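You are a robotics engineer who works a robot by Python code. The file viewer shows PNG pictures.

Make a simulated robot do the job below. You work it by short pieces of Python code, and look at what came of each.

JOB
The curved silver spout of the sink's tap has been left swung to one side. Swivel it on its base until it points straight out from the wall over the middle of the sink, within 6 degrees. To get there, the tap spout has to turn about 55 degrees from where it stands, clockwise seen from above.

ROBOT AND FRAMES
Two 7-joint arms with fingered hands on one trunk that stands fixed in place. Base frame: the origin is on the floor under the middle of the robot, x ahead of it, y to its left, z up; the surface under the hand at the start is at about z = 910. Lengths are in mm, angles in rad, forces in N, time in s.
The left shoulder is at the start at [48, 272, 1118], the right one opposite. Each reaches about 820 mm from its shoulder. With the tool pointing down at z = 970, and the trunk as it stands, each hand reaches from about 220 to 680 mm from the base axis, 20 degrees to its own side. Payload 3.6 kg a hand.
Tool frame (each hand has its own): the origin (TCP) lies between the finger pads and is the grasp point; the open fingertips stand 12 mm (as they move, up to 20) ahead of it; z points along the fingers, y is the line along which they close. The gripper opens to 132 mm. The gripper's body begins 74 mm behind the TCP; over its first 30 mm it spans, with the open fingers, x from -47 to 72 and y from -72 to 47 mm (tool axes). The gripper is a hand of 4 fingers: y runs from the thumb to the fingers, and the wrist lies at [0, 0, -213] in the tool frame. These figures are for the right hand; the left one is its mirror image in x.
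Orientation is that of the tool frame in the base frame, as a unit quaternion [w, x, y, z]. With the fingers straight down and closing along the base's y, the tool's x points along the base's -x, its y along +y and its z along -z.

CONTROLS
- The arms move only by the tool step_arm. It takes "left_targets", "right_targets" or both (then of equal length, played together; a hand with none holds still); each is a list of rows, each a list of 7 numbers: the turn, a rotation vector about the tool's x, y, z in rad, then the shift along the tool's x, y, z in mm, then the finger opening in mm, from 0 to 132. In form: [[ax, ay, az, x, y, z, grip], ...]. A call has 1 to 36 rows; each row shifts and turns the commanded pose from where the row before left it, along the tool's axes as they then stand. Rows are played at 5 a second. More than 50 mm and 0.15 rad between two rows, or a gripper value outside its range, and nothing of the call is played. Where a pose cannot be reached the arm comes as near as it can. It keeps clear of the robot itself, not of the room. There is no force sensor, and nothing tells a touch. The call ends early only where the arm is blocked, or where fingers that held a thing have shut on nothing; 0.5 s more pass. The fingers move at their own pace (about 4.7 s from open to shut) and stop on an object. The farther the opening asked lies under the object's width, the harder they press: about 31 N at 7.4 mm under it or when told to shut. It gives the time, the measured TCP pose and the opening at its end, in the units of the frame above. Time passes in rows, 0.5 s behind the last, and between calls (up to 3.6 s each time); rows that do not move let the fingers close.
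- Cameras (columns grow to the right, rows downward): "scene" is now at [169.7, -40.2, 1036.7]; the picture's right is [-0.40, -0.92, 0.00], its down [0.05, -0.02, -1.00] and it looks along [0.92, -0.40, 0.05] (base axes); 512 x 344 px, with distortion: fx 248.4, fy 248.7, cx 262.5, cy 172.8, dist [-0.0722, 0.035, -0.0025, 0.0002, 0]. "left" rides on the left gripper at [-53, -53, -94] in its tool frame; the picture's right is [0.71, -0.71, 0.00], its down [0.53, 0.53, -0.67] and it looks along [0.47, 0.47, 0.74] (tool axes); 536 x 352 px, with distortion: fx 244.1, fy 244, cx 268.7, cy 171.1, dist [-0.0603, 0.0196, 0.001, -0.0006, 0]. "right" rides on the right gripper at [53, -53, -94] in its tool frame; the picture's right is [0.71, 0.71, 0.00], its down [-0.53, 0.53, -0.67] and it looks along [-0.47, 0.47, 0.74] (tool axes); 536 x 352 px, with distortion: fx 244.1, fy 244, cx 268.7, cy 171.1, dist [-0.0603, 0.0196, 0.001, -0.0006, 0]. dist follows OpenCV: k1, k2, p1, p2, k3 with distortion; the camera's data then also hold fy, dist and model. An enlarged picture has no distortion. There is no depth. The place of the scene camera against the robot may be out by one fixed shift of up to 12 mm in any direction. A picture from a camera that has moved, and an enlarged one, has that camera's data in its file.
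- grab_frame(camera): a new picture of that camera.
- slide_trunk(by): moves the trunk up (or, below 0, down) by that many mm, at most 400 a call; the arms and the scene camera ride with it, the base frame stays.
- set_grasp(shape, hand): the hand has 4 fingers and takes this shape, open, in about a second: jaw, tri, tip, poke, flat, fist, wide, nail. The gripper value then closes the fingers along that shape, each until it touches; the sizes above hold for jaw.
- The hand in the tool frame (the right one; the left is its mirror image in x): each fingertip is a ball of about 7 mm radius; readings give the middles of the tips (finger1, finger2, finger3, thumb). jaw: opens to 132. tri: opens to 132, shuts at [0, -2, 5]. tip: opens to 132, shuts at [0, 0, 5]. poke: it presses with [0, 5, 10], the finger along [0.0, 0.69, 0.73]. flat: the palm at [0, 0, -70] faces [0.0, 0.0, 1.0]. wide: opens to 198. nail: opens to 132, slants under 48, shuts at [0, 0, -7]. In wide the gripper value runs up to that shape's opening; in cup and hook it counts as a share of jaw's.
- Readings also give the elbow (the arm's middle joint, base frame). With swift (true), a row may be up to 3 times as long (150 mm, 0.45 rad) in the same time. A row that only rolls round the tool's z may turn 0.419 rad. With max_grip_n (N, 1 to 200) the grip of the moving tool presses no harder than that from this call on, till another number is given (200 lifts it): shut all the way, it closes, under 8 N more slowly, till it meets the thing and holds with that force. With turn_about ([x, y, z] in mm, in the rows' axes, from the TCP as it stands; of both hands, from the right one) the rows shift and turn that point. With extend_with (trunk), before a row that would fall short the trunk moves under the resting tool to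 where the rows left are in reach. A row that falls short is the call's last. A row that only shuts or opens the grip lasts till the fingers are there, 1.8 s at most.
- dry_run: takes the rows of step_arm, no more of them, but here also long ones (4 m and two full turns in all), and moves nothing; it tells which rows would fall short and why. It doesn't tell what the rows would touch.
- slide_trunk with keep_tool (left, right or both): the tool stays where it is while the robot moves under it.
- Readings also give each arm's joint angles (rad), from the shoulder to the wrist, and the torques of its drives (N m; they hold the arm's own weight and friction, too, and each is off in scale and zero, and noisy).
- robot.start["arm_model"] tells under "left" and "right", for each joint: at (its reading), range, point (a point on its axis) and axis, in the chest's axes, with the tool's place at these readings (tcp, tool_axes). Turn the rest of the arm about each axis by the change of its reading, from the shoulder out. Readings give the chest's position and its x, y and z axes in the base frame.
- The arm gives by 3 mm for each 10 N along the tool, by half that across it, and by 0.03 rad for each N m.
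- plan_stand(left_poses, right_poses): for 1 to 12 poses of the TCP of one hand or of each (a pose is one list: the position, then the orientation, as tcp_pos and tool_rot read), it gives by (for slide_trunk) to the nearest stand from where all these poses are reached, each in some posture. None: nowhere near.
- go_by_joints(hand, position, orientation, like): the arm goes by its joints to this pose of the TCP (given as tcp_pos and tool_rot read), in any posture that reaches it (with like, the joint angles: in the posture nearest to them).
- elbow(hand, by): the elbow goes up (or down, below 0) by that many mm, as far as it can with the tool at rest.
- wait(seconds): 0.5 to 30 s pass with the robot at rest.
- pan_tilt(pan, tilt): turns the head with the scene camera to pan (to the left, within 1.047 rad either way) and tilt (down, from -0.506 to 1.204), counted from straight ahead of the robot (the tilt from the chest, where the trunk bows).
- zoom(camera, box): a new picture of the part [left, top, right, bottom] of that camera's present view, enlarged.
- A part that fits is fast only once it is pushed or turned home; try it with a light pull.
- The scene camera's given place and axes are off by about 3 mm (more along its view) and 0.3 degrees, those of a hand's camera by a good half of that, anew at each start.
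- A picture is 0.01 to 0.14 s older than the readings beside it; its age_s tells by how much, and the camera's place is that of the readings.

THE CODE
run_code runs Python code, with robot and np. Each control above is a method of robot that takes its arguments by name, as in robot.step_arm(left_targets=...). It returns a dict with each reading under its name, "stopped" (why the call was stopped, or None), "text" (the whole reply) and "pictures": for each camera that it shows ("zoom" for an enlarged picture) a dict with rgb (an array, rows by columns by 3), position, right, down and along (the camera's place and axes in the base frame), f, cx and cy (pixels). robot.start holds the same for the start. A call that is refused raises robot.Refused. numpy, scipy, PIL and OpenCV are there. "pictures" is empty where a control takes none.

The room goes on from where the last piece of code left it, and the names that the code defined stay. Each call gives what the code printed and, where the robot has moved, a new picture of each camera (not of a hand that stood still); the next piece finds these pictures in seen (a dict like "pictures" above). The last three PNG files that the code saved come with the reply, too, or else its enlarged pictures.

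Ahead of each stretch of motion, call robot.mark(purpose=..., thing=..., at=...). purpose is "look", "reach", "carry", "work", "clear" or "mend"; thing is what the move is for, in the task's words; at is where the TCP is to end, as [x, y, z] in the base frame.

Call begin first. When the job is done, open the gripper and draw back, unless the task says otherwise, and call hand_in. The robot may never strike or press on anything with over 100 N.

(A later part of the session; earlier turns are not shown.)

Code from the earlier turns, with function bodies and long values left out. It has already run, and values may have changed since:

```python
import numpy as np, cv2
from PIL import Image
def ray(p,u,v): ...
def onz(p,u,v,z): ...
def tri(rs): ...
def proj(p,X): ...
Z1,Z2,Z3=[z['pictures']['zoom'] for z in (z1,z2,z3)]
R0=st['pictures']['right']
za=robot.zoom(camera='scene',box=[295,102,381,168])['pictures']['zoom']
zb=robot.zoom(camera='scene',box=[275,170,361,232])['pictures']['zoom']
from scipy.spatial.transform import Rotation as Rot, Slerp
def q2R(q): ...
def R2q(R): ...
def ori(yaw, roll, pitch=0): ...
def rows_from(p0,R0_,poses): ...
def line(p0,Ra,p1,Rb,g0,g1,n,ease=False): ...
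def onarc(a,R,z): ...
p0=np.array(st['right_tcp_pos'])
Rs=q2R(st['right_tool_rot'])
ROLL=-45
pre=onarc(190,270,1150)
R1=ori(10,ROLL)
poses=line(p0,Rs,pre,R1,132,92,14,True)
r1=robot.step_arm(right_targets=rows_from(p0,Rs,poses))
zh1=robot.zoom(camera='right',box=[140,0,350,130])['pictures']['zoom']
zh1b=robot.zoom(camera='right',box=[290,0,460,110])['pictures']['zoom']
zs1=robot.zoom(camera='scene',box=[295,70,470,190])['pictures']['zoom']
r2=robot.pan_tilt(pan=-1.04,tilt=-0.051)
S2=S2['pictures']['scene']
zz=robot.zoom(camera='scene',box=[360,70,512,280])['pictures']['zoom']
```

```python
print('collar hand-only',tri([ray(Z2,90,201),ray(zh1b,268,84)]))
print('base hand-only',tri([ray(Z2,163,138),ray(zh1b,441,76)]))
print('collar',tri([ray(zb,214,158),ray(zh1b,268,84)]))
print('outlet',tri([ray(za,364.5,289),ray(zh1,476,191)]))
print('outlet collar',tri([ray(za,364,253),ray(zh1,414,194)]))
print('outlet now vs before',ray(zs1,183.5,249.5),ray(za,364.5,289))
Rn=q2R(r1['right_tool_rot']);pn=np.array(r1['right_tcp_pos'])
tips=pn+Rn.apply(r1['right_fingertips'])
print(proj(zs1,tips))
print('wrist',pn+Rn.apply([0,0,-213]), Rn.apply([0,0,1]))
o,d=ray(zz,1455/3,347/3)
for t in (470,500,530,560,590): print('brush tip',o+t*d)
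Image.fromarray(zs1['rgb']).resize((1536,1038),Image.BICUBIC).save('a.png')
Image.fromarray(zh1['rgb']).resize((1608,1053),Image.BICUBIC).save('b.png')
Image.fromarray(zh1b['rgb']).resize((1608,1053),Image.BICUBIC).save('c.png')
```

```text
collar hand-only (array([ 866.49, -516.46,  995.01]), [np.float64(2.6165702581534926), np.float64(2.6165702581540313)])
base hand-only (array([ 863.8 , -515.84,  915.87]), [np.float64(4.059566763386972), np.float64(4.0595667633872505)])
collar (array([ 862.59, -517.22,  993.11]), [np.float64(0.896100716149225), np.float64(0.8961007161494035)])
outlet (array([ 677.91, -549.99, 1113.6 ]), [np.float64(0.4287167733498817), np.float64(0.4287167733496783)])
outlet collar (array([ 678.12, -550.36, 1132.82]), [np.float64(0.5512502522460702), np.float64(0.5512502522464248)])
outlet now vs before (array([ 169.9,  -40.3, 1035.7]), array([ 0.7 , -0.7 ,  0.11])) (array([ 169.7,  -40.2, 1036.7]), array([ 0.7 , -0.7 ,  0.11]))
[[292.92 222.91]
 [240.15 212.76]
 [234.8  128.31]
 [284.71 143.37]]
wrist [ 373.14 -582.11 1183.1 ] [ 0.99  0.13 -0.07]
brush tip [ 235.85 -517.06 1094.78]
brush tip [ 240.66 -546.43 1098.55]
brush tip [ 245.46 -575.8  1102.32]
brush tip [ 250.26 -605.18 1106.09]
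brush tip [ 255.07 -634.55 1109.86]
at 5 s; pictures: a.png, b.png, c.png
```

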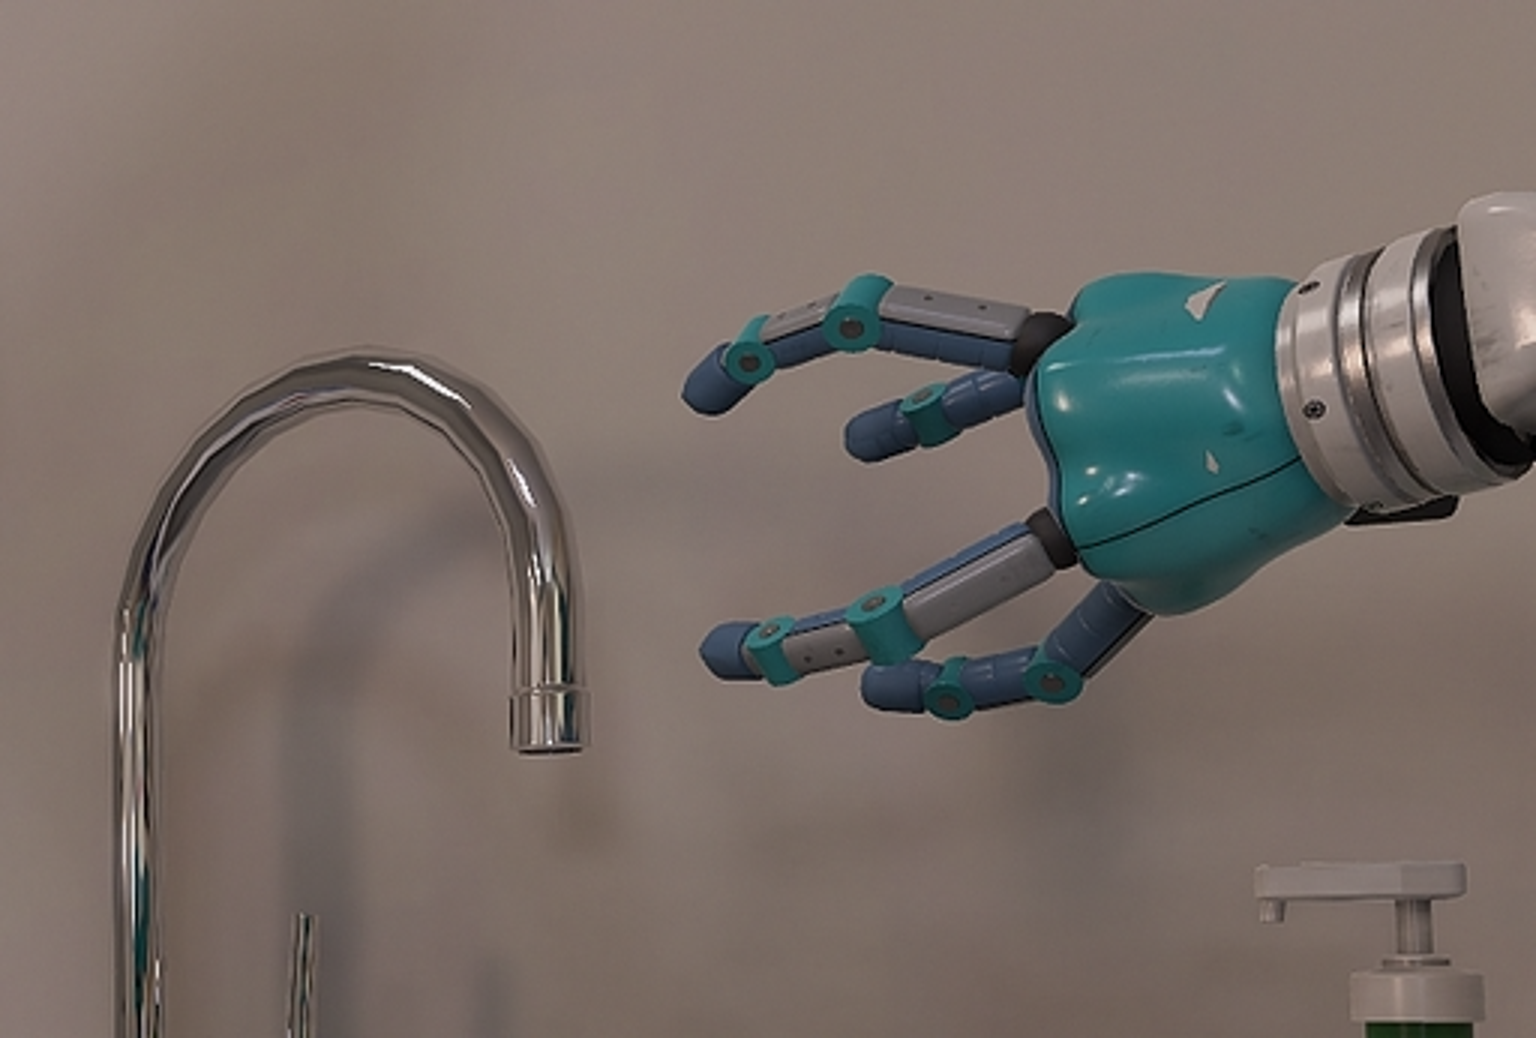

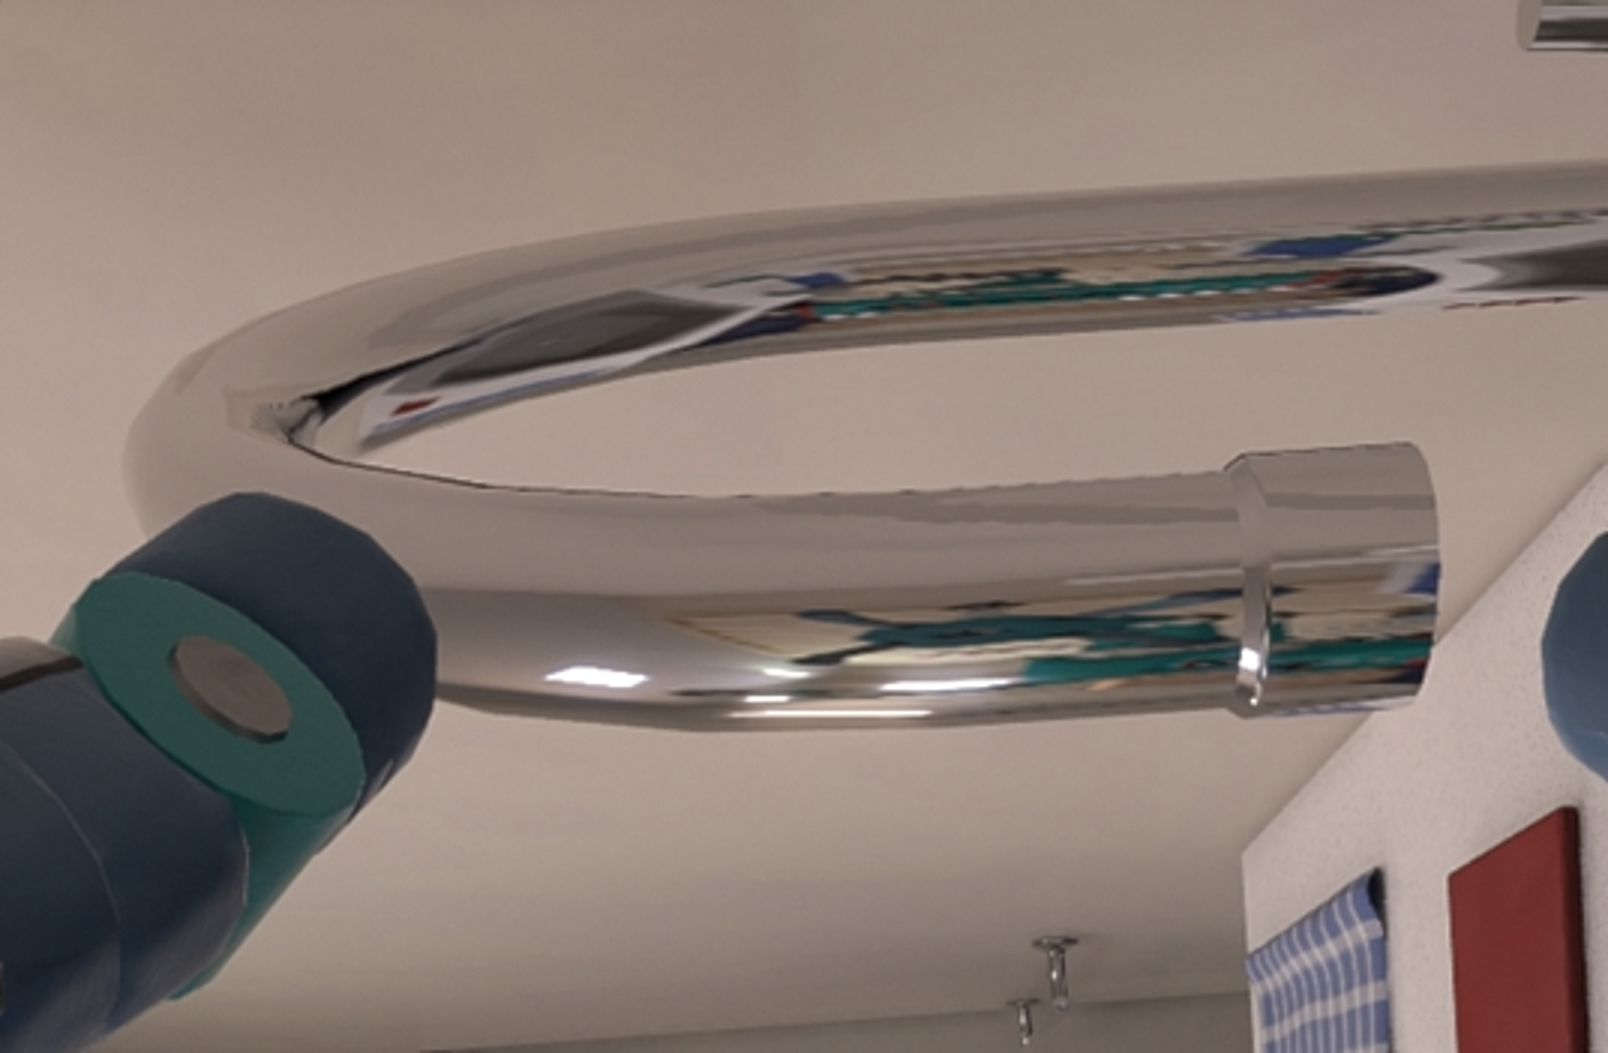

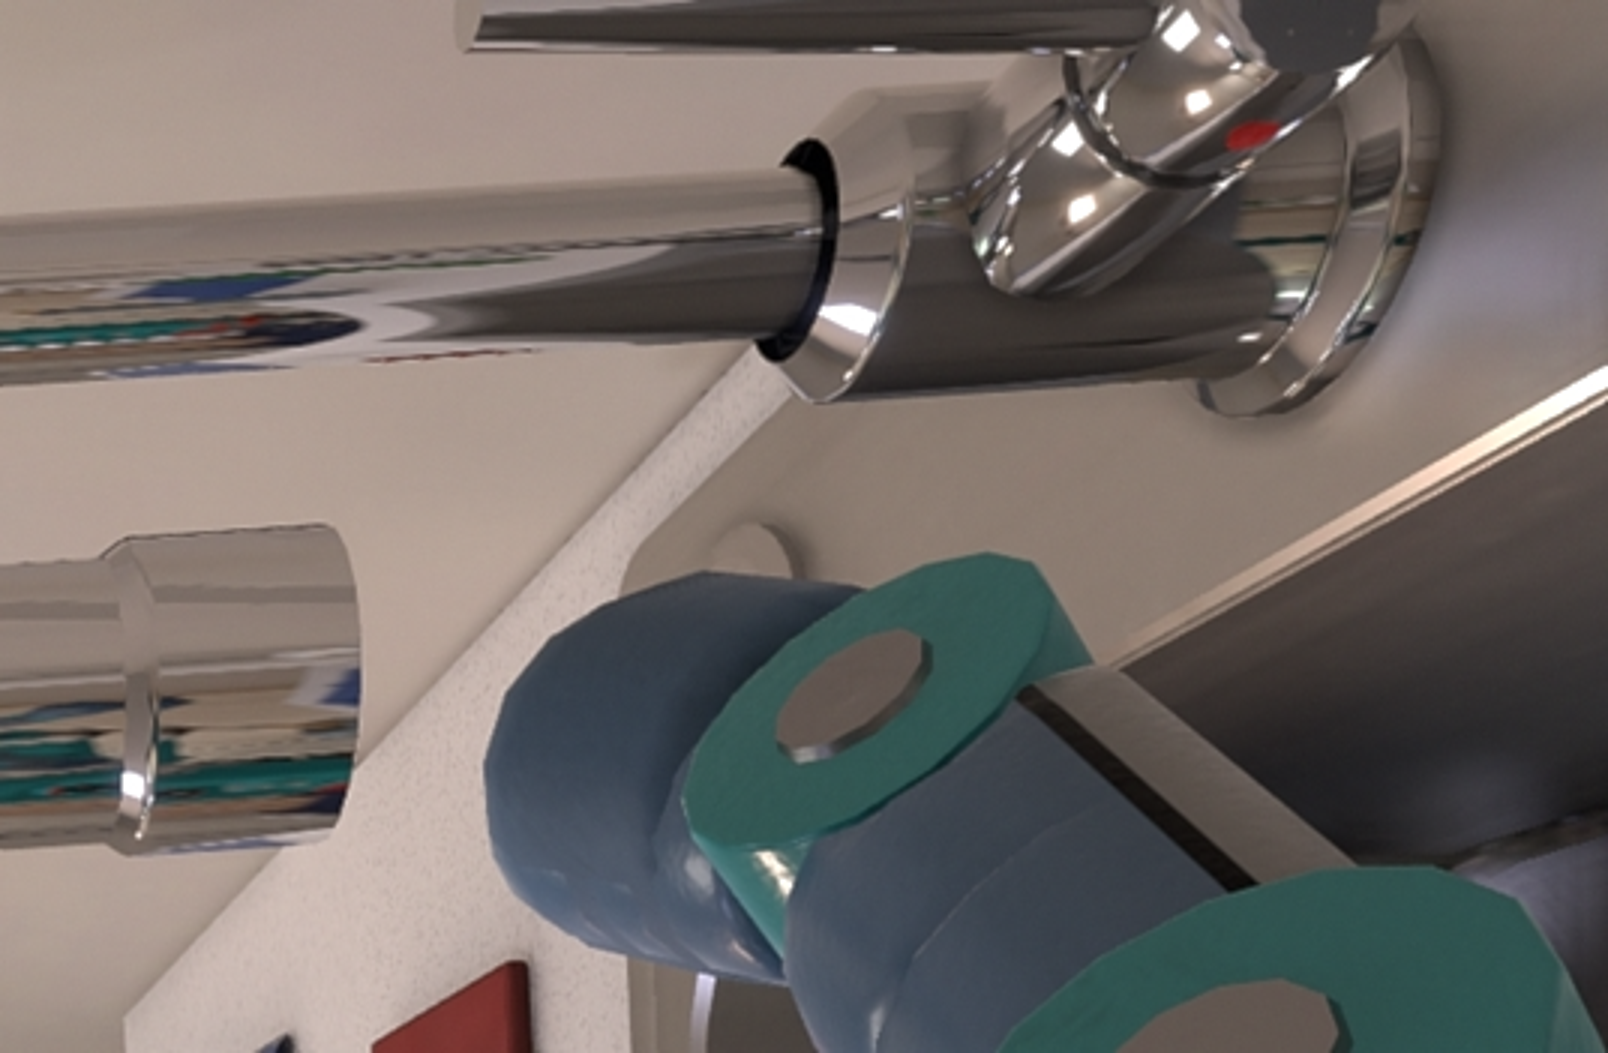

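```python
B=np.array([865.5,-516.0]);PITCH=25
RG=94+94*np.cos(np.radians(PITCH));ZG=1163+94*np.sin(np.radians(PITCH))
robot.mark(purpose='mend',thing='forearm clear of the brush in the cup',at=[583.6,-553.8,1327.5])
r3=robot.slide_trunk(by=160)
print(r3['text'])
def cur(r): return np.array(r['right_tcp_pos']),q2R(r['right_tool_rot'])
pn,Rn=cur(r3)
Rg=ori(10,ROLL,PITCH);G=onarc(190,RG,ZG)
poses=line(pn,Rn,G,Rg,90,80,7,True)
for a in np.linspace(190,135,12)[1:]:
    poses.append((onarc(a,RG,ZG),ori(a-180,ROLL,PITCH),80))
pe,Re,_=poses[-1]
poses+=line(pe,Re,pe-Re.apply([0,0,110]),Re,80,80,3)
print(robot.dry_run(right_targets=rows_from(pn,Rn,poses))['text'])
```

```text
clock: 7.7
left_tcp_pos: [351.7, -49.8, 1402.6]
left_tool_rot: [-0.001, 0.0, 1.0, 0.0]
left_grip_width: 132.0
left_shape: jaw
left_fingertips: [[-73.3, 0.1, 5.1], [0.3, 72.7, 5.0], [72.7, 0.1, 4.4], [-0.2, -72.9, 4.8]]
left_joint angles: [2.316, 0.321, -1.143, 0.915, -0.997, 2.009, -0.267]
left_joint torques: [11.98, 5.5, 4.07, -2.16, -0.06, 0.1, -0.05]
left_elbow: [258.8, 189.6, 1481.0]
right_tcp_pos: [585.8, -554.7, 1326.9]
right_tool_rot: [0.649, -0.31, 0.664, -0.204]
right_grip_width: 90.0
right_shape: jaw
right_fingertips: [[52.0, -0.8, 4.2], [0.3, 51.4, 5.6], [-51.4, 0.6, 4.9], [-0.1, -52.1, 5.7]]
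right_joint angles: [0.438, 1.609, -0.169, 1.567, -1.47, 0.314, 0.789]
right_joint torques: [8.63, 12.08, 5.99, 0.08, -0.17, -0.57, 0.0]
right_elbow: [91.7, -585.6, 1274.0]
trunk travel left (down, up): [-522.0, 154.0]
chest position: [2.8, 0.2, 1245.0]
chest axes: [[1.0, 0.0, -0.0078], [0.0, 1.0, 0.0002], [0.0078, -0.0002, 1.0]]
head pan, tilt: [-0.6, -0.051]
every row is in reach
right fingertips at the last pose, as now bent (base frame): [[631.0, -337.0, 1215.0], [683.0, -285.0, 1215.0], [705.0, -307.0, 1282.0], [653.0, -359.0, 1282.0]]
at 8 s; pictures: scene, right, left
```

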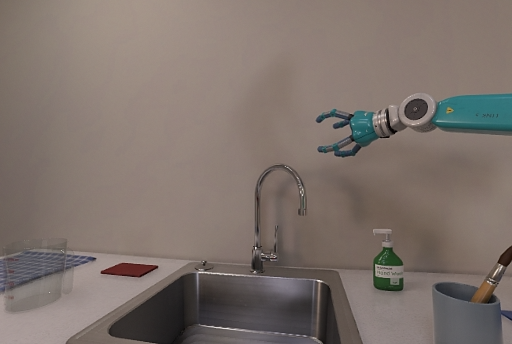

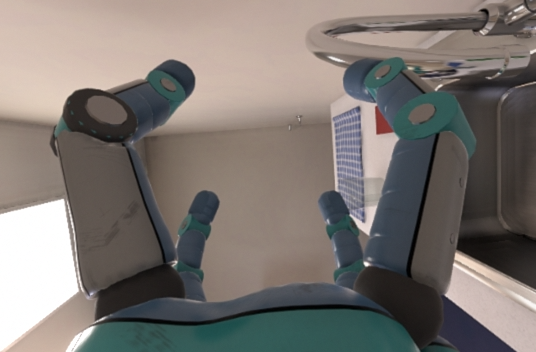

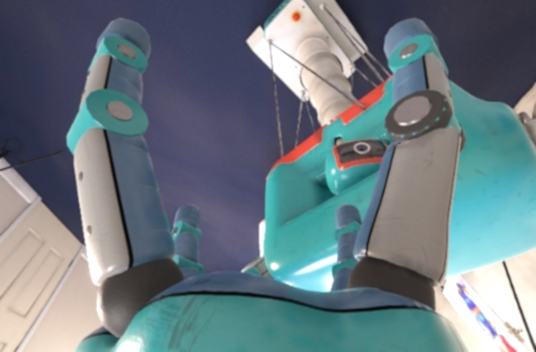

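```python
S3=seen['scene'];H3=seen['right']
zs3=robot.zoom(camera='scene',box=[60,150,370,344])['pictures']['zoom']
zc3=robot.zoom(camera='scene',box=[360,220,512,344])['pictures']['zoom']
C=G-Rg.apply([0,0,70])
w=np.array([.5,1,1,1,1,.8,.45]);ts=np.clip(np.cumsum(w)/w.sum(),0,1)
sl=Slerp([0,1],Rot.concatenate([Rn,Rg]))
poses=[((1-t)**2*pn+2*t*(1-t)*C+t*t*G,sl(min(1,t/0.8)),76) for t in ts]
robot.mark(purpose='reach',thing='tap spout',at=[float(v) for v in G])
r4=robot.step_arm(right_targets=rows_from(pn,Rn,poses))
print(G,R2q(Rg));print(r4['text'])
zs4=robot.zoom(camera='scene',box=[245,125,385,230])['pictures']['zoom']
```

```text
[ 689.03 -547.12 1202.73] [np.float64(0.5124317441107495), np.float64(-0.38943483051839023), np.float64(0.7480973490458728), np.float64(-0.16156910830126453)]
clock: 9.6
left_tcp_pos: [350.0, -49.8, 1404.3]
left_tool_rot: [0.0, 0.0, 1.0, 0.0]
left_grip_width: 132.0
left_shape: jaw
left_fingertips: [[-73.3, 0.1, 5.1], [0.3, 72.7, 5.0], [72.7, 0.1, 4.4], [-0.2, -72.9, 4.8]]
left_joint angles: [2.318, 0.321, -1.143, 0.913, -0.997, 2.011, -0.267]
left_joint torques: [11.43, 5.49, 3.78, -1.89, -0.05, 0.01, 0.01]
left_elbow: [259.0, 187.9, 1483.5]
right_tcp_pos: [687.6, -546.8, 1202.0]
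right_tool_rot: [0.515, -0.391, 0.746, -0.16]
right_grip_width: 75.3
right_shape: jaw
right_fingertips: [[43.8, -0.3, 5.2], [0.5, 44.3, 4.7], [-44.1, 0.1, 5.1], [0.0, -43.4, 5.3]]
right_joint angles: [0.941, 1.196, -0.494, 1.035, -1.546, 0.738, 0.424]
right_joint torques: [13.55, 9.12, 4.82, 1.92, 0.02, -0.45, -0.06]
right_elbow: [219.4, -534.2, 1224.7]
right joints allow a turn about the tool's z of: [2.443, -3.316]
trunk travel left (down, up): [-522.0, 154.0]
chest position: [2.8, 0.4, 1245.1]
chest axes: [[1.0, 0.0, -0.0078], [0.0, 1.0, 0.0001], [0.0078, -0.0001, 1.0]]
head pan, tilt: [-0.6, -0.051]
at 10 s; pictures: scene, right, 025_zoom.png, 026_zoom.png, 028_zoom.png
```

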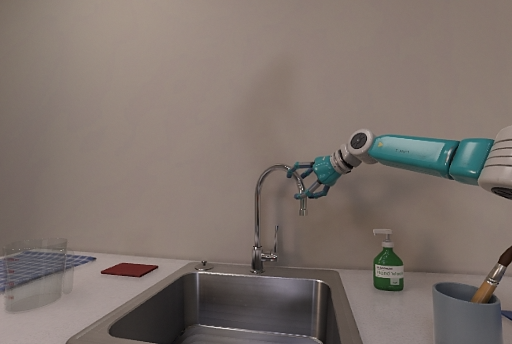

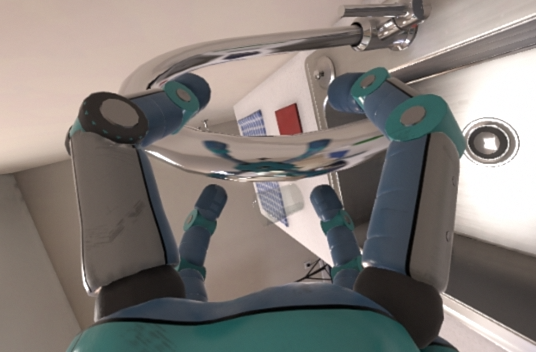

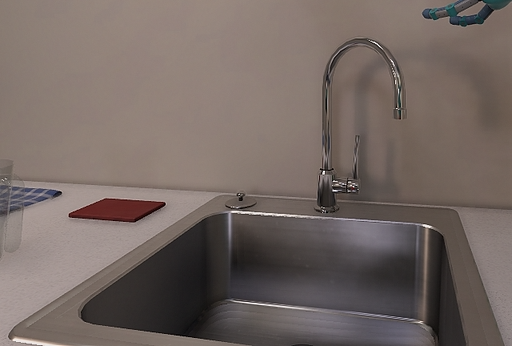

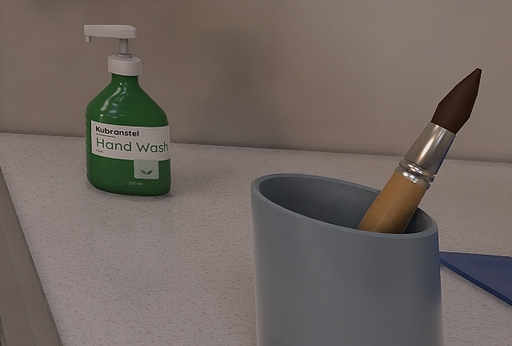

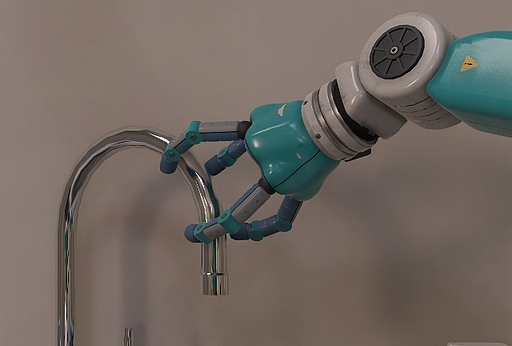

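```python
S4=seen['scene'];H4=seen['right']
def spout(a,B_=None):
    pts=[onarc(a,0,z) for z in np.linspace(995,1163,8)]
    pts+=[onarc(a,94-94*np.cos(t),1163+94*np.sin(t)) for t in np.linspace(0,np.pi,25)]
    pts+=[onarc(a,188,z) for z in np.linspace(1163,1115,4)]
    return np.array(pts)
def overlay(p,sets,name,k=3):
    im=cv2.resize(np.ascontiguousarray(p['rgb']),None,fx=k,fy=k,interpolation=cv2.INTER_CUBIC)
    for X,col in sets:
        for u,v in proj(p,X):
            if abs(u)<5000 and abs(v)<5000: cv2.circle(im,(int((u+.5)*k),int((v+.5)*k)),3,col,-1)
    Image.fromarray(im).save(name)
pn,Rn=cur(r4);tips=pn+Rn.apply(r4['right_fingertips'])
for p,nm in ((H4,'a.png'),(zs4,'b.png')):
    overlay(p,[(spout(190),(255,0,0)),(np.vstack([tips,pn]),(255,255,0))],nm)
print('brush tip',tri([ray(zz,1455/3,347/3),ray(zc3,479,69)]))
dr=tri([ray(R0,151,120),ray(H4,490,143)]);print('drain',dr,np.degrees(np.arctan2(*(dr[0][:2]-B)[::-1])))
for a,b in [((20,180),(505,209)),((214,198),(14,329)),((459,214),(501,340))]:
    A_,B_=onz(zs3,*a,909),onz(zs3,*b,909);print(A_,B_,np.degrees(np.arctan2(*(B_-A_)[1::-1])))
```

```text
brush tip (array([ 249.62, -602.02, 1105.68]), [np.float64(0.1266117634843274), np.float64(0.1266117634843537)])
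drain (array([ 720.72, -369.92,  739.35]), [np.float64(2.699880744857546), np.float64(2.699880744857472)]) 134.7453556080564
[1510.17   32.04  909.  ] [ 653.87 -829.94  909.  ] -134.81078749304547
[1070.85 -347.26  909.  ] [741.31 -18.64 909.  ] 135.0808604281576
[ 689.71 -726.13  909.  ] [ 421.31 -454.15  909.  ] 134.62080833560347
at 10 s; pictures: a.png, b.png
```

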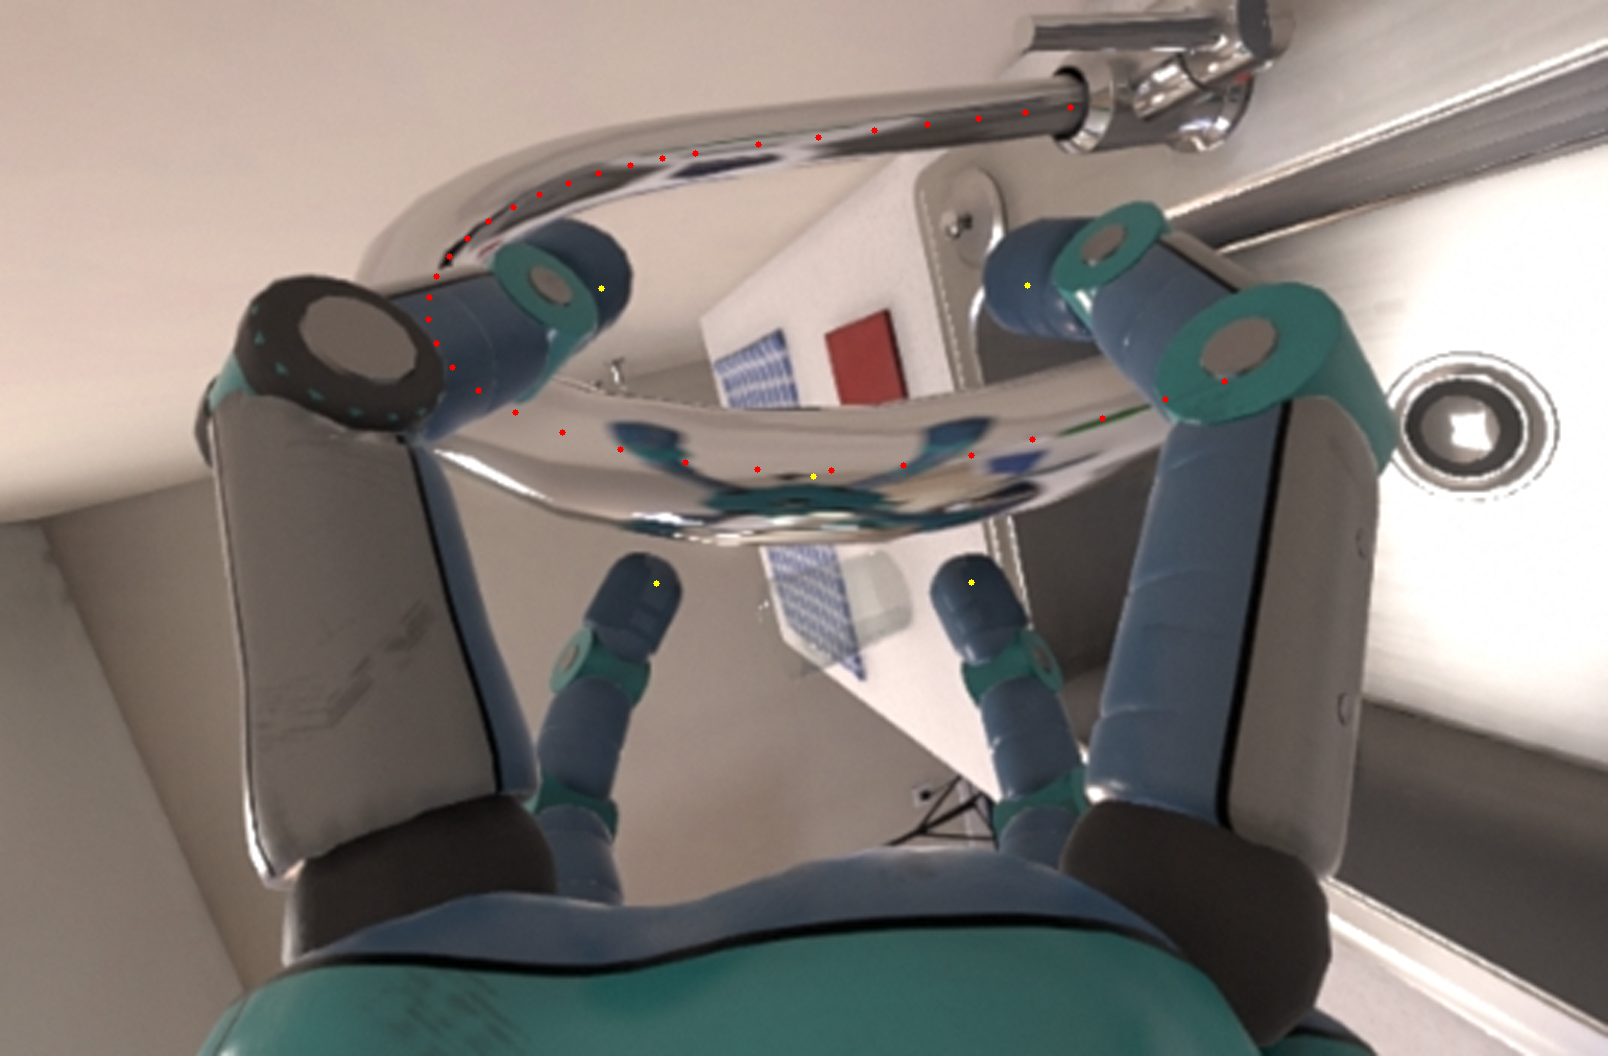

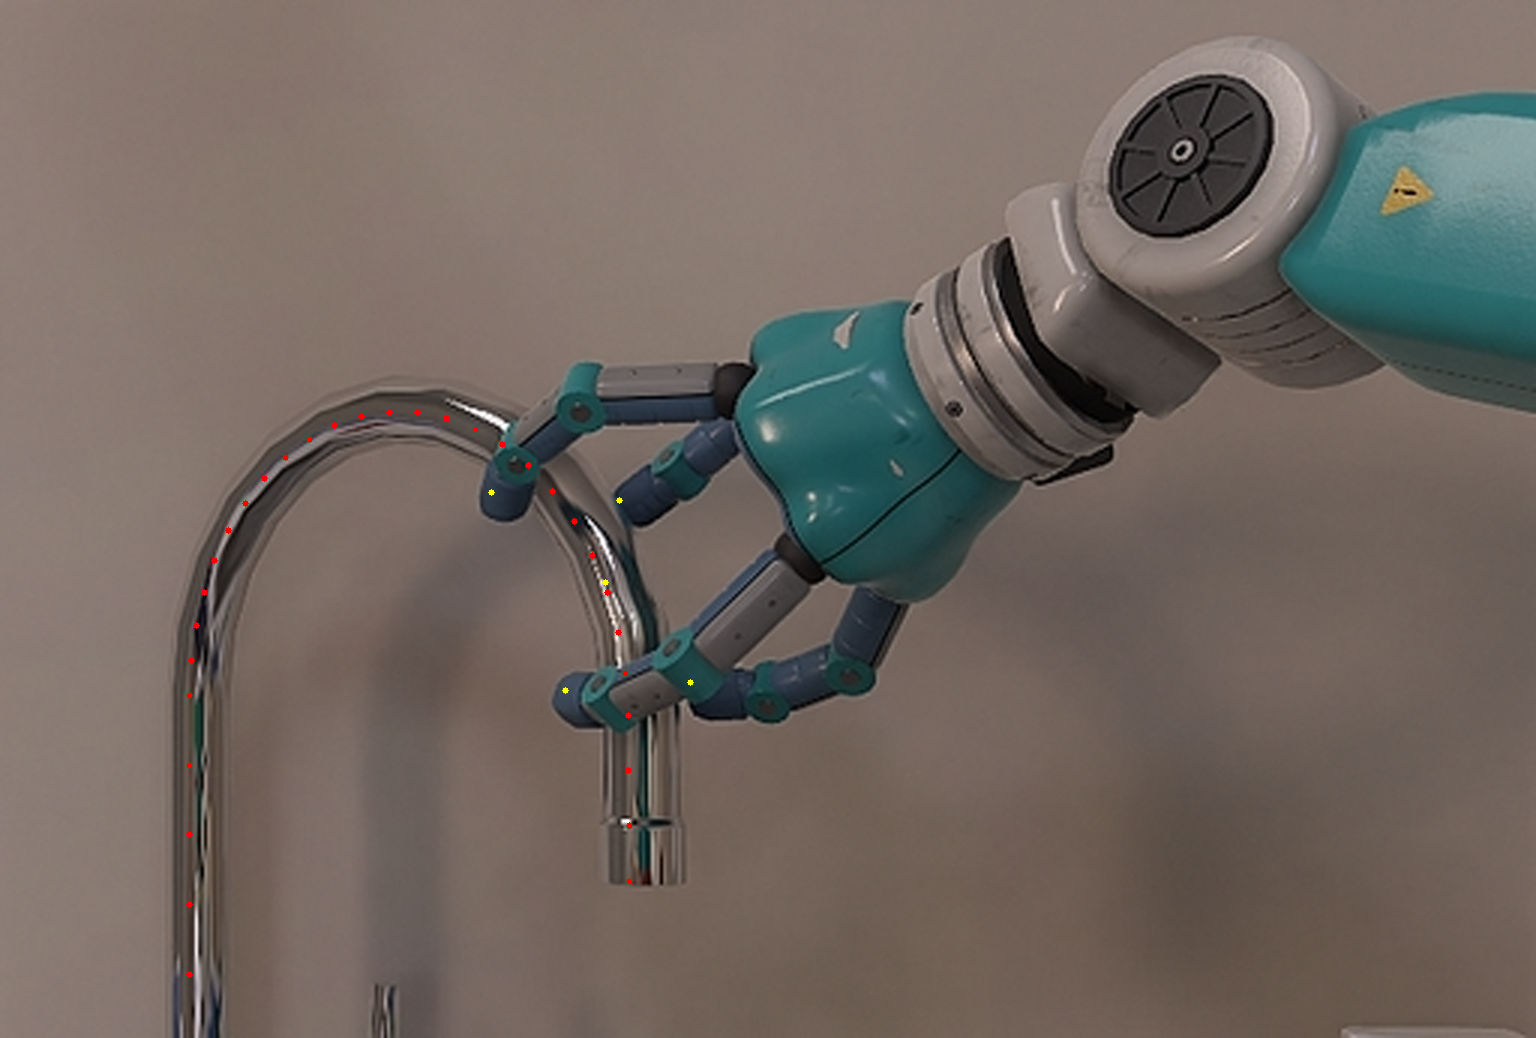

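```python
r5=robot.step_arm(right_targets=[[0,0,0,0,0,0,20]],max_grip_n=15)
print(r5['text'])
zs5=robot.zoom(camera='scene',box=[245,125,385,230])['pictures']['zoom']
```

```text
clock: 11.1
left_tcp_pos: [354.6, -49.8, 1404.1]
left_tool_rot: [-0.001, 0.0, 1.0, 0.0]
left_grip_width: 132.0
left_shape: jaw
left_fingertips: [[-73.3, 0.1, 5.1], [0.3, 72.7, 5.0], [72.7, 0.1, 4.4], [-0.2, -72.9, 4.8]]
left_joint angles: [2.318, 0.321, -1.143, 0.913, -0.997, 2.011, -0.267]
left_joint torques: [11.66, 6.1, 3.76, -1.74, -0.05, 0.0, 0.03]
left_elbow: [259.0, 187.9, 1483.5]
right_tcp_pos: [689.8, -545.2, 1200.1]
right_tool_rot: [0.514, -0.39, 0.747, -0.16]
right_grip_width: 34.7
right_shape: jaw
right_fingertips: [[21.0, 0.6, 4.8], [-0.3, 22.0, 4.1], [-21.1, 0.5, 3.7], [-0.3, -19.1, 4.4]]
right_joint angles: [0.946, 1.192, -0.496, 1.031, -1.55, 0.738, 0.426]
right_joint torques: [14.03, 10.53, 5.35, 1.87, 0.07, -0.34, -0.03]
right_elbow: [219.1, -531.0, 1226.0]
right joints allow a turn about the tool's z of: [2.443, -3.316]
trunk travel left (down, up): [-522.0, 154.0]
chest position: [4.1, -0.5, 1244.4]
chest axes: [[1.0, 0.0, -0.0089], [0.0, 1.0, 0.0002], [0.0089, -0.0002, 1.0]]
head pan, tilt: [-0.6, -0.051]
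at 11 s; pictures: scene, right, 031_zoom.png
```

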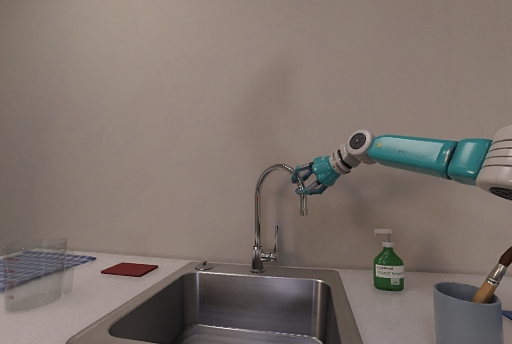

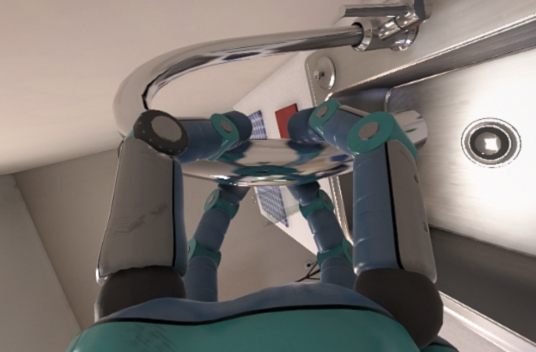

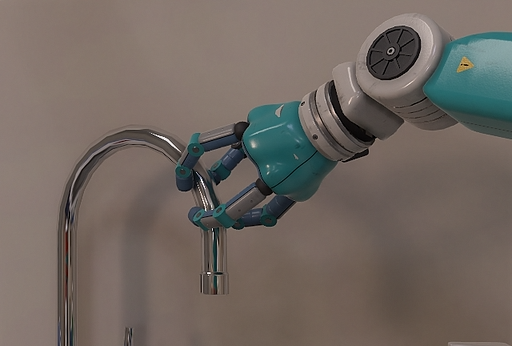

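```python
w=np.r_[.25,.55,.85,np.ones(12),.85,.55,.25];ts=np.cumsum(w)/w.sum()
AE=134.7
poses=[(onarc(190+(AE-190)*t,RG,ZG),ori(10+(AE-190)*t,ROLL,PITCH),20) for t in ts]
robot.mark(purpose='work',thing='tap spout',at=[float(v) for v in poses[-1][0]])
r6=robot.step_arm(right_targets=rows_from(G,Rg,poses))
print(poses[-1][0]);print(r6['text'])
zs6=robot.zoom(camera='scene',box=[160,130,350,290])['pictures']['zoom']
H6=robot.grab_frame(camera='right')['pictures']['right']
for p,nm in ((H6,'a.png'),(zs6,'b.png')):
    overlay(p,[(spout(135),(255,0,0)),(spout(129)[-4:],(0,255,0)),(spout(141)[-4:],(0,255,0))],nm)
```

```text
[ 739.46 -388.63 1202.73]
clock: 15.2
left_tcp_pos: [353.0, -48.8, 1404.8]
left_tool_rot: [-0.001, 0.0, 1.0, 0.0]
left_grip_width: 132.0
left_shape: jaw
left_fingertips: [[-73.3, 0.1, 5.1], [0.3, 72.7, 5.0], [72.7, 0.1, 4.4], [-0.2, -72.9, 4.8]]
left_joint angles: [2.32, 0.319, -1.141, 0.906, -0.997, 2.014, -0.269]
left_joint torques: [11.77, 5.43, 3.87, -1.96, -0.07, 0.05, 0.0]
left_elbow: [259.0, 188.5, 1484.3]
right_tcp_pos: [739.1, -389.8, 1200.3]
right_tool_rot: [0.377, 0.0, 0.844, -0.381]
right_grip_width: 34.3
right_shape: jaw
right_fingertips: [[20.3, -0.1, 3.0], [-0.4, 20.0, 3.1], [-20.2, 0.4, 3.1], [-0.1, -18.8, 2.9]]
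right_joint angles: [1.433, 0.679, -1.066, 0.942, -2.786, 1.401, 2.128]
right_joint torques: [20.3, 4.13, 4.64, 1.97, -0.8, 0.02, 0.03]
right_elbow: [338.2, -373.6, 1259.4]
right joints allow a turn about the tool's z of: [0.873, -5.411]
trunk travel left (down, up): [-522.0, 154.0]
chest position: [3.6, -1.5, 1243.9]
chest axes: [[1.0, 0.0, -0.0091], [0.0, 1.0, 0.0007], [0.0091, -0.0007, 1.0]]
head pan, tilt: [-0.6, -0.051]
at 15 s; pictures: scene, right, a.png, b.png
```

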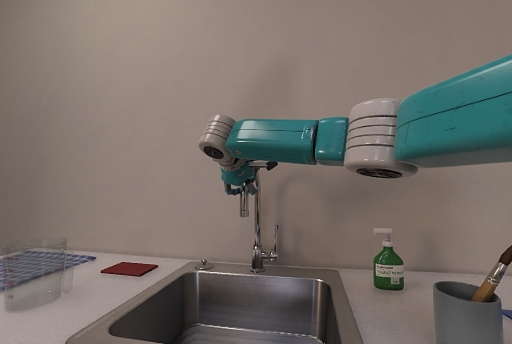

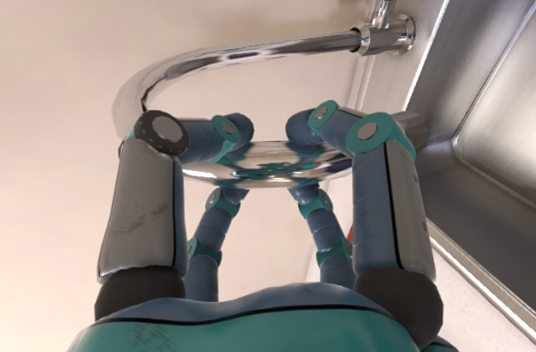

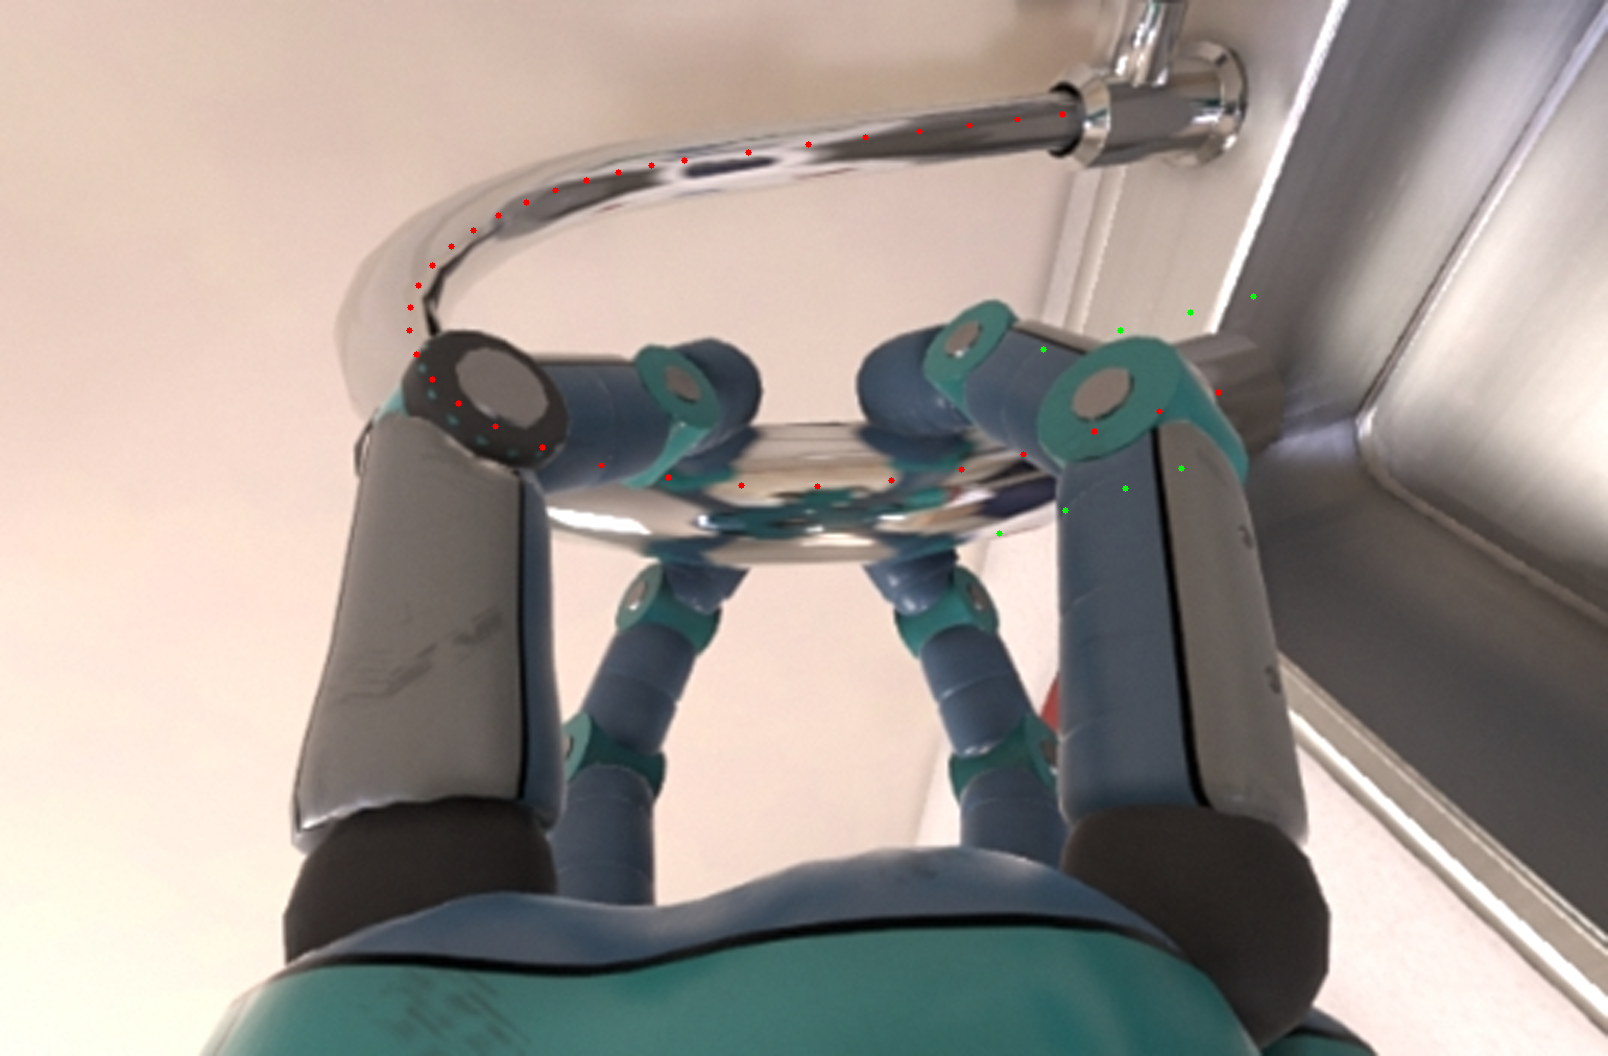

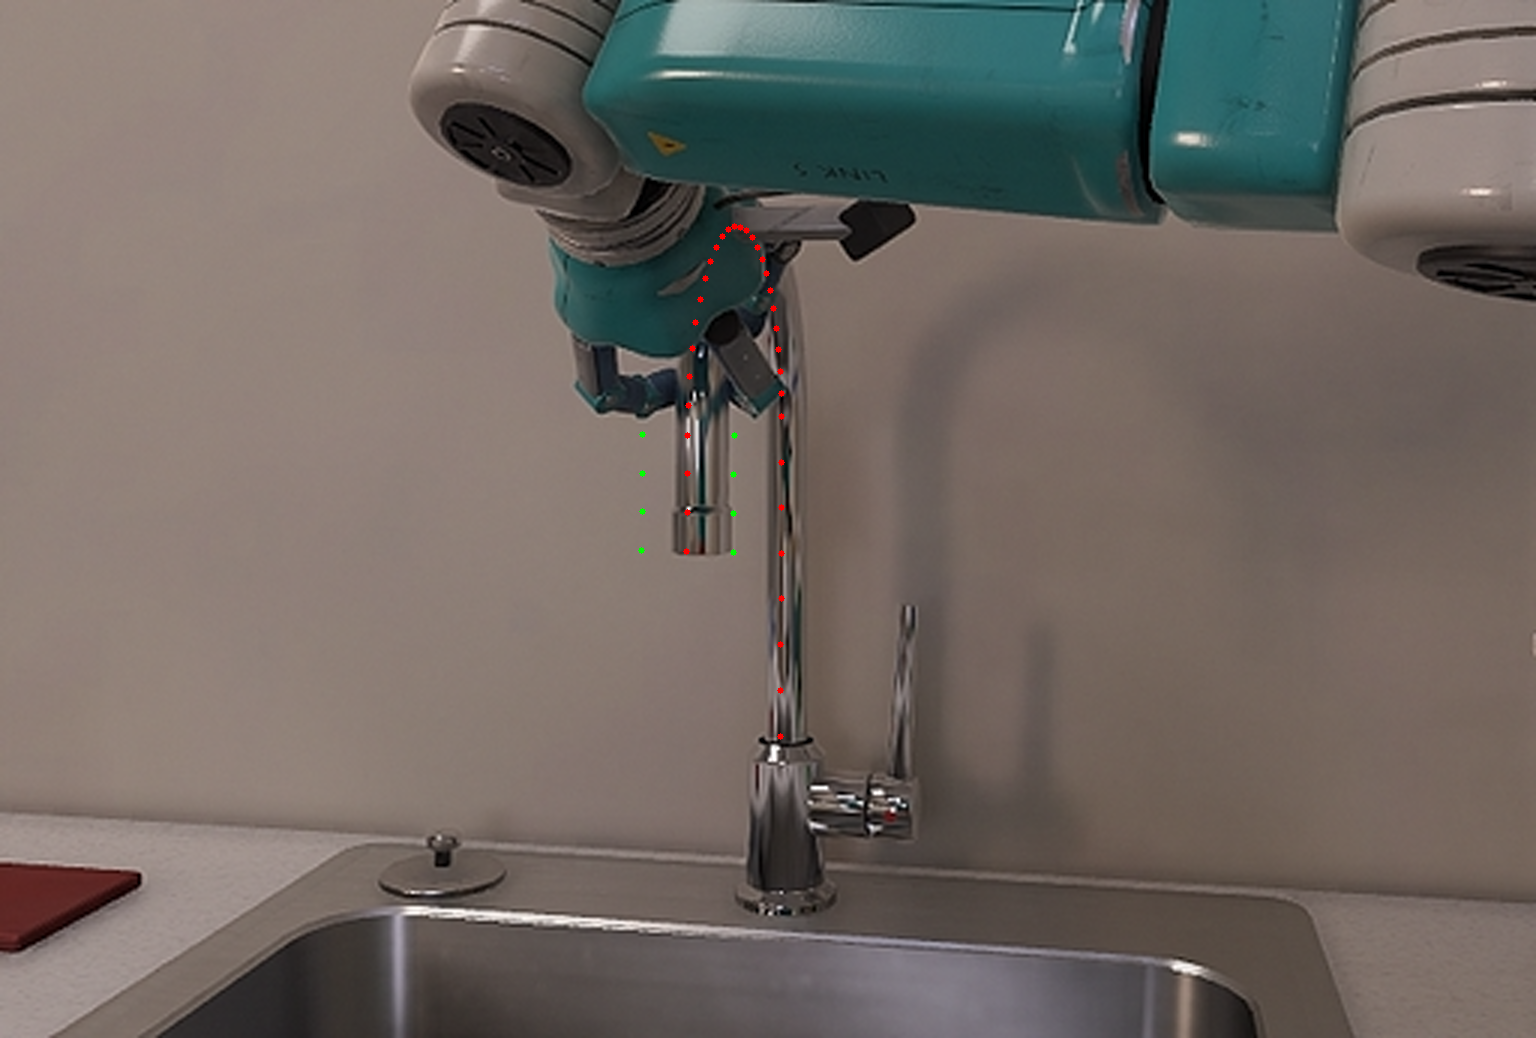

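```python
pe,Re,_=poses[-1]
rows=[[0,0,0,0,0,0,66],[0,0,0,0,0,-12,72],[0,0,0,0,0,-28,78],[0,0,0,0,0,-36,84],[0,0,0,0,0,-36,90],[0,0,0,0,0,-26,96],[0,0,0,0,0,-12,104]]
d=robot.dry_run(right_targets=rows);print(d['text'])
if 'every row is in reach' in d['text']:
    robot.mark(purpose='clear',thing='tap spout',at=[float(v) for v in pe-Re.apply([0,0,150])])
    r7=robot.step_arm(right_targets=rows);print(r7['text'])
    zs7=robot.zoom(camera='scene',box=[200,150,310,280])['pictures']['zoom']
    H7=robot.grab_frame(camera='right')['pictures']['right']
    zc7=robot.zoom(camera='scene',box=[360,220,512,344])['pictures']['zoom']
    for p,nm in ((H7,'a.png'),(zs7,'b.png')):
        overlay(p,[(spout(135),(255,0,0)),(spout(129)[-4:],(0,255,0)),(spout(141)[-4:],(0,255,0))],nm)
    overlay(zc7,[([[249.6,-602,1105.7]],(255,0,0))],'c.png',2)
```

```text
every row is in reach
right fingertips at the last pose, as now bent (base frame): [[629.0, -299.0, 1254.0], [649.0, -279.0, 1254.0], [657.0, -287.0, 1279.0], [637.0, -307.0, 1279.0]]
clock: 18.5
left_tcp_pos: [351.3, -50.2, 1403.2]
left_tool_rot: [0.0, 0.0, 1.0, 0.0]
left_grip_width: 132.0
left_shape: jaw
left_fingertips: [[-73.3, 0.1, 5.1], [0.3, 72.7, 5.0], [72.7, 0.1, 4.4], [-0.2, -72.9, 4.8]]
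left_joint angles: [2.321, 0.321, -1.145, 0.908, -0.993, 2.012, -0.271]
left_joint torques: [11.08, 6.03, 3.75, -1.77, -0.07, 0.04, 0.0]
left_elbow: [259.0, 188.5, 1484.3]
right_tcp_pos: [642.5, -291.1, 1266.5]
right_tool_rot: [0.38, 0.0, 0.844, -0.379]
right_grip_width: 101.8
right_shape: jaw
right_fingertips: [[58.5, 0.3, 5.9], [0.5, 58.0, 6.3], [-59.1, -0.6, 5.4], [0.1, -58.3, 4.9]]
right_joint angles: [1.723, 0.805, -1.395, 1.454, -2.429, 1.768, 2.44]
right_joint torques: [16.13, 4.54, 5.41, -1.03, -0.57, 0.14, -0.08]
right_elbow: [323.5, -382.4, 1349.4]
right joints allow a turn about the tool's z of: [0.873, -5.76]
trunk travel left (down, up): [-522.0, 154.0]
chest position: [3.4, 0.3, 1243.4]
chest axes: [[1.0, 0.0, -0.008], [0.0, 1.0, 0.0], [0.008, 0.0, 1.0]]
head pan, tilt: [-0.6, -0.051]
at 18 s; pictures: scene, right, a.png, b.png, c.png
```

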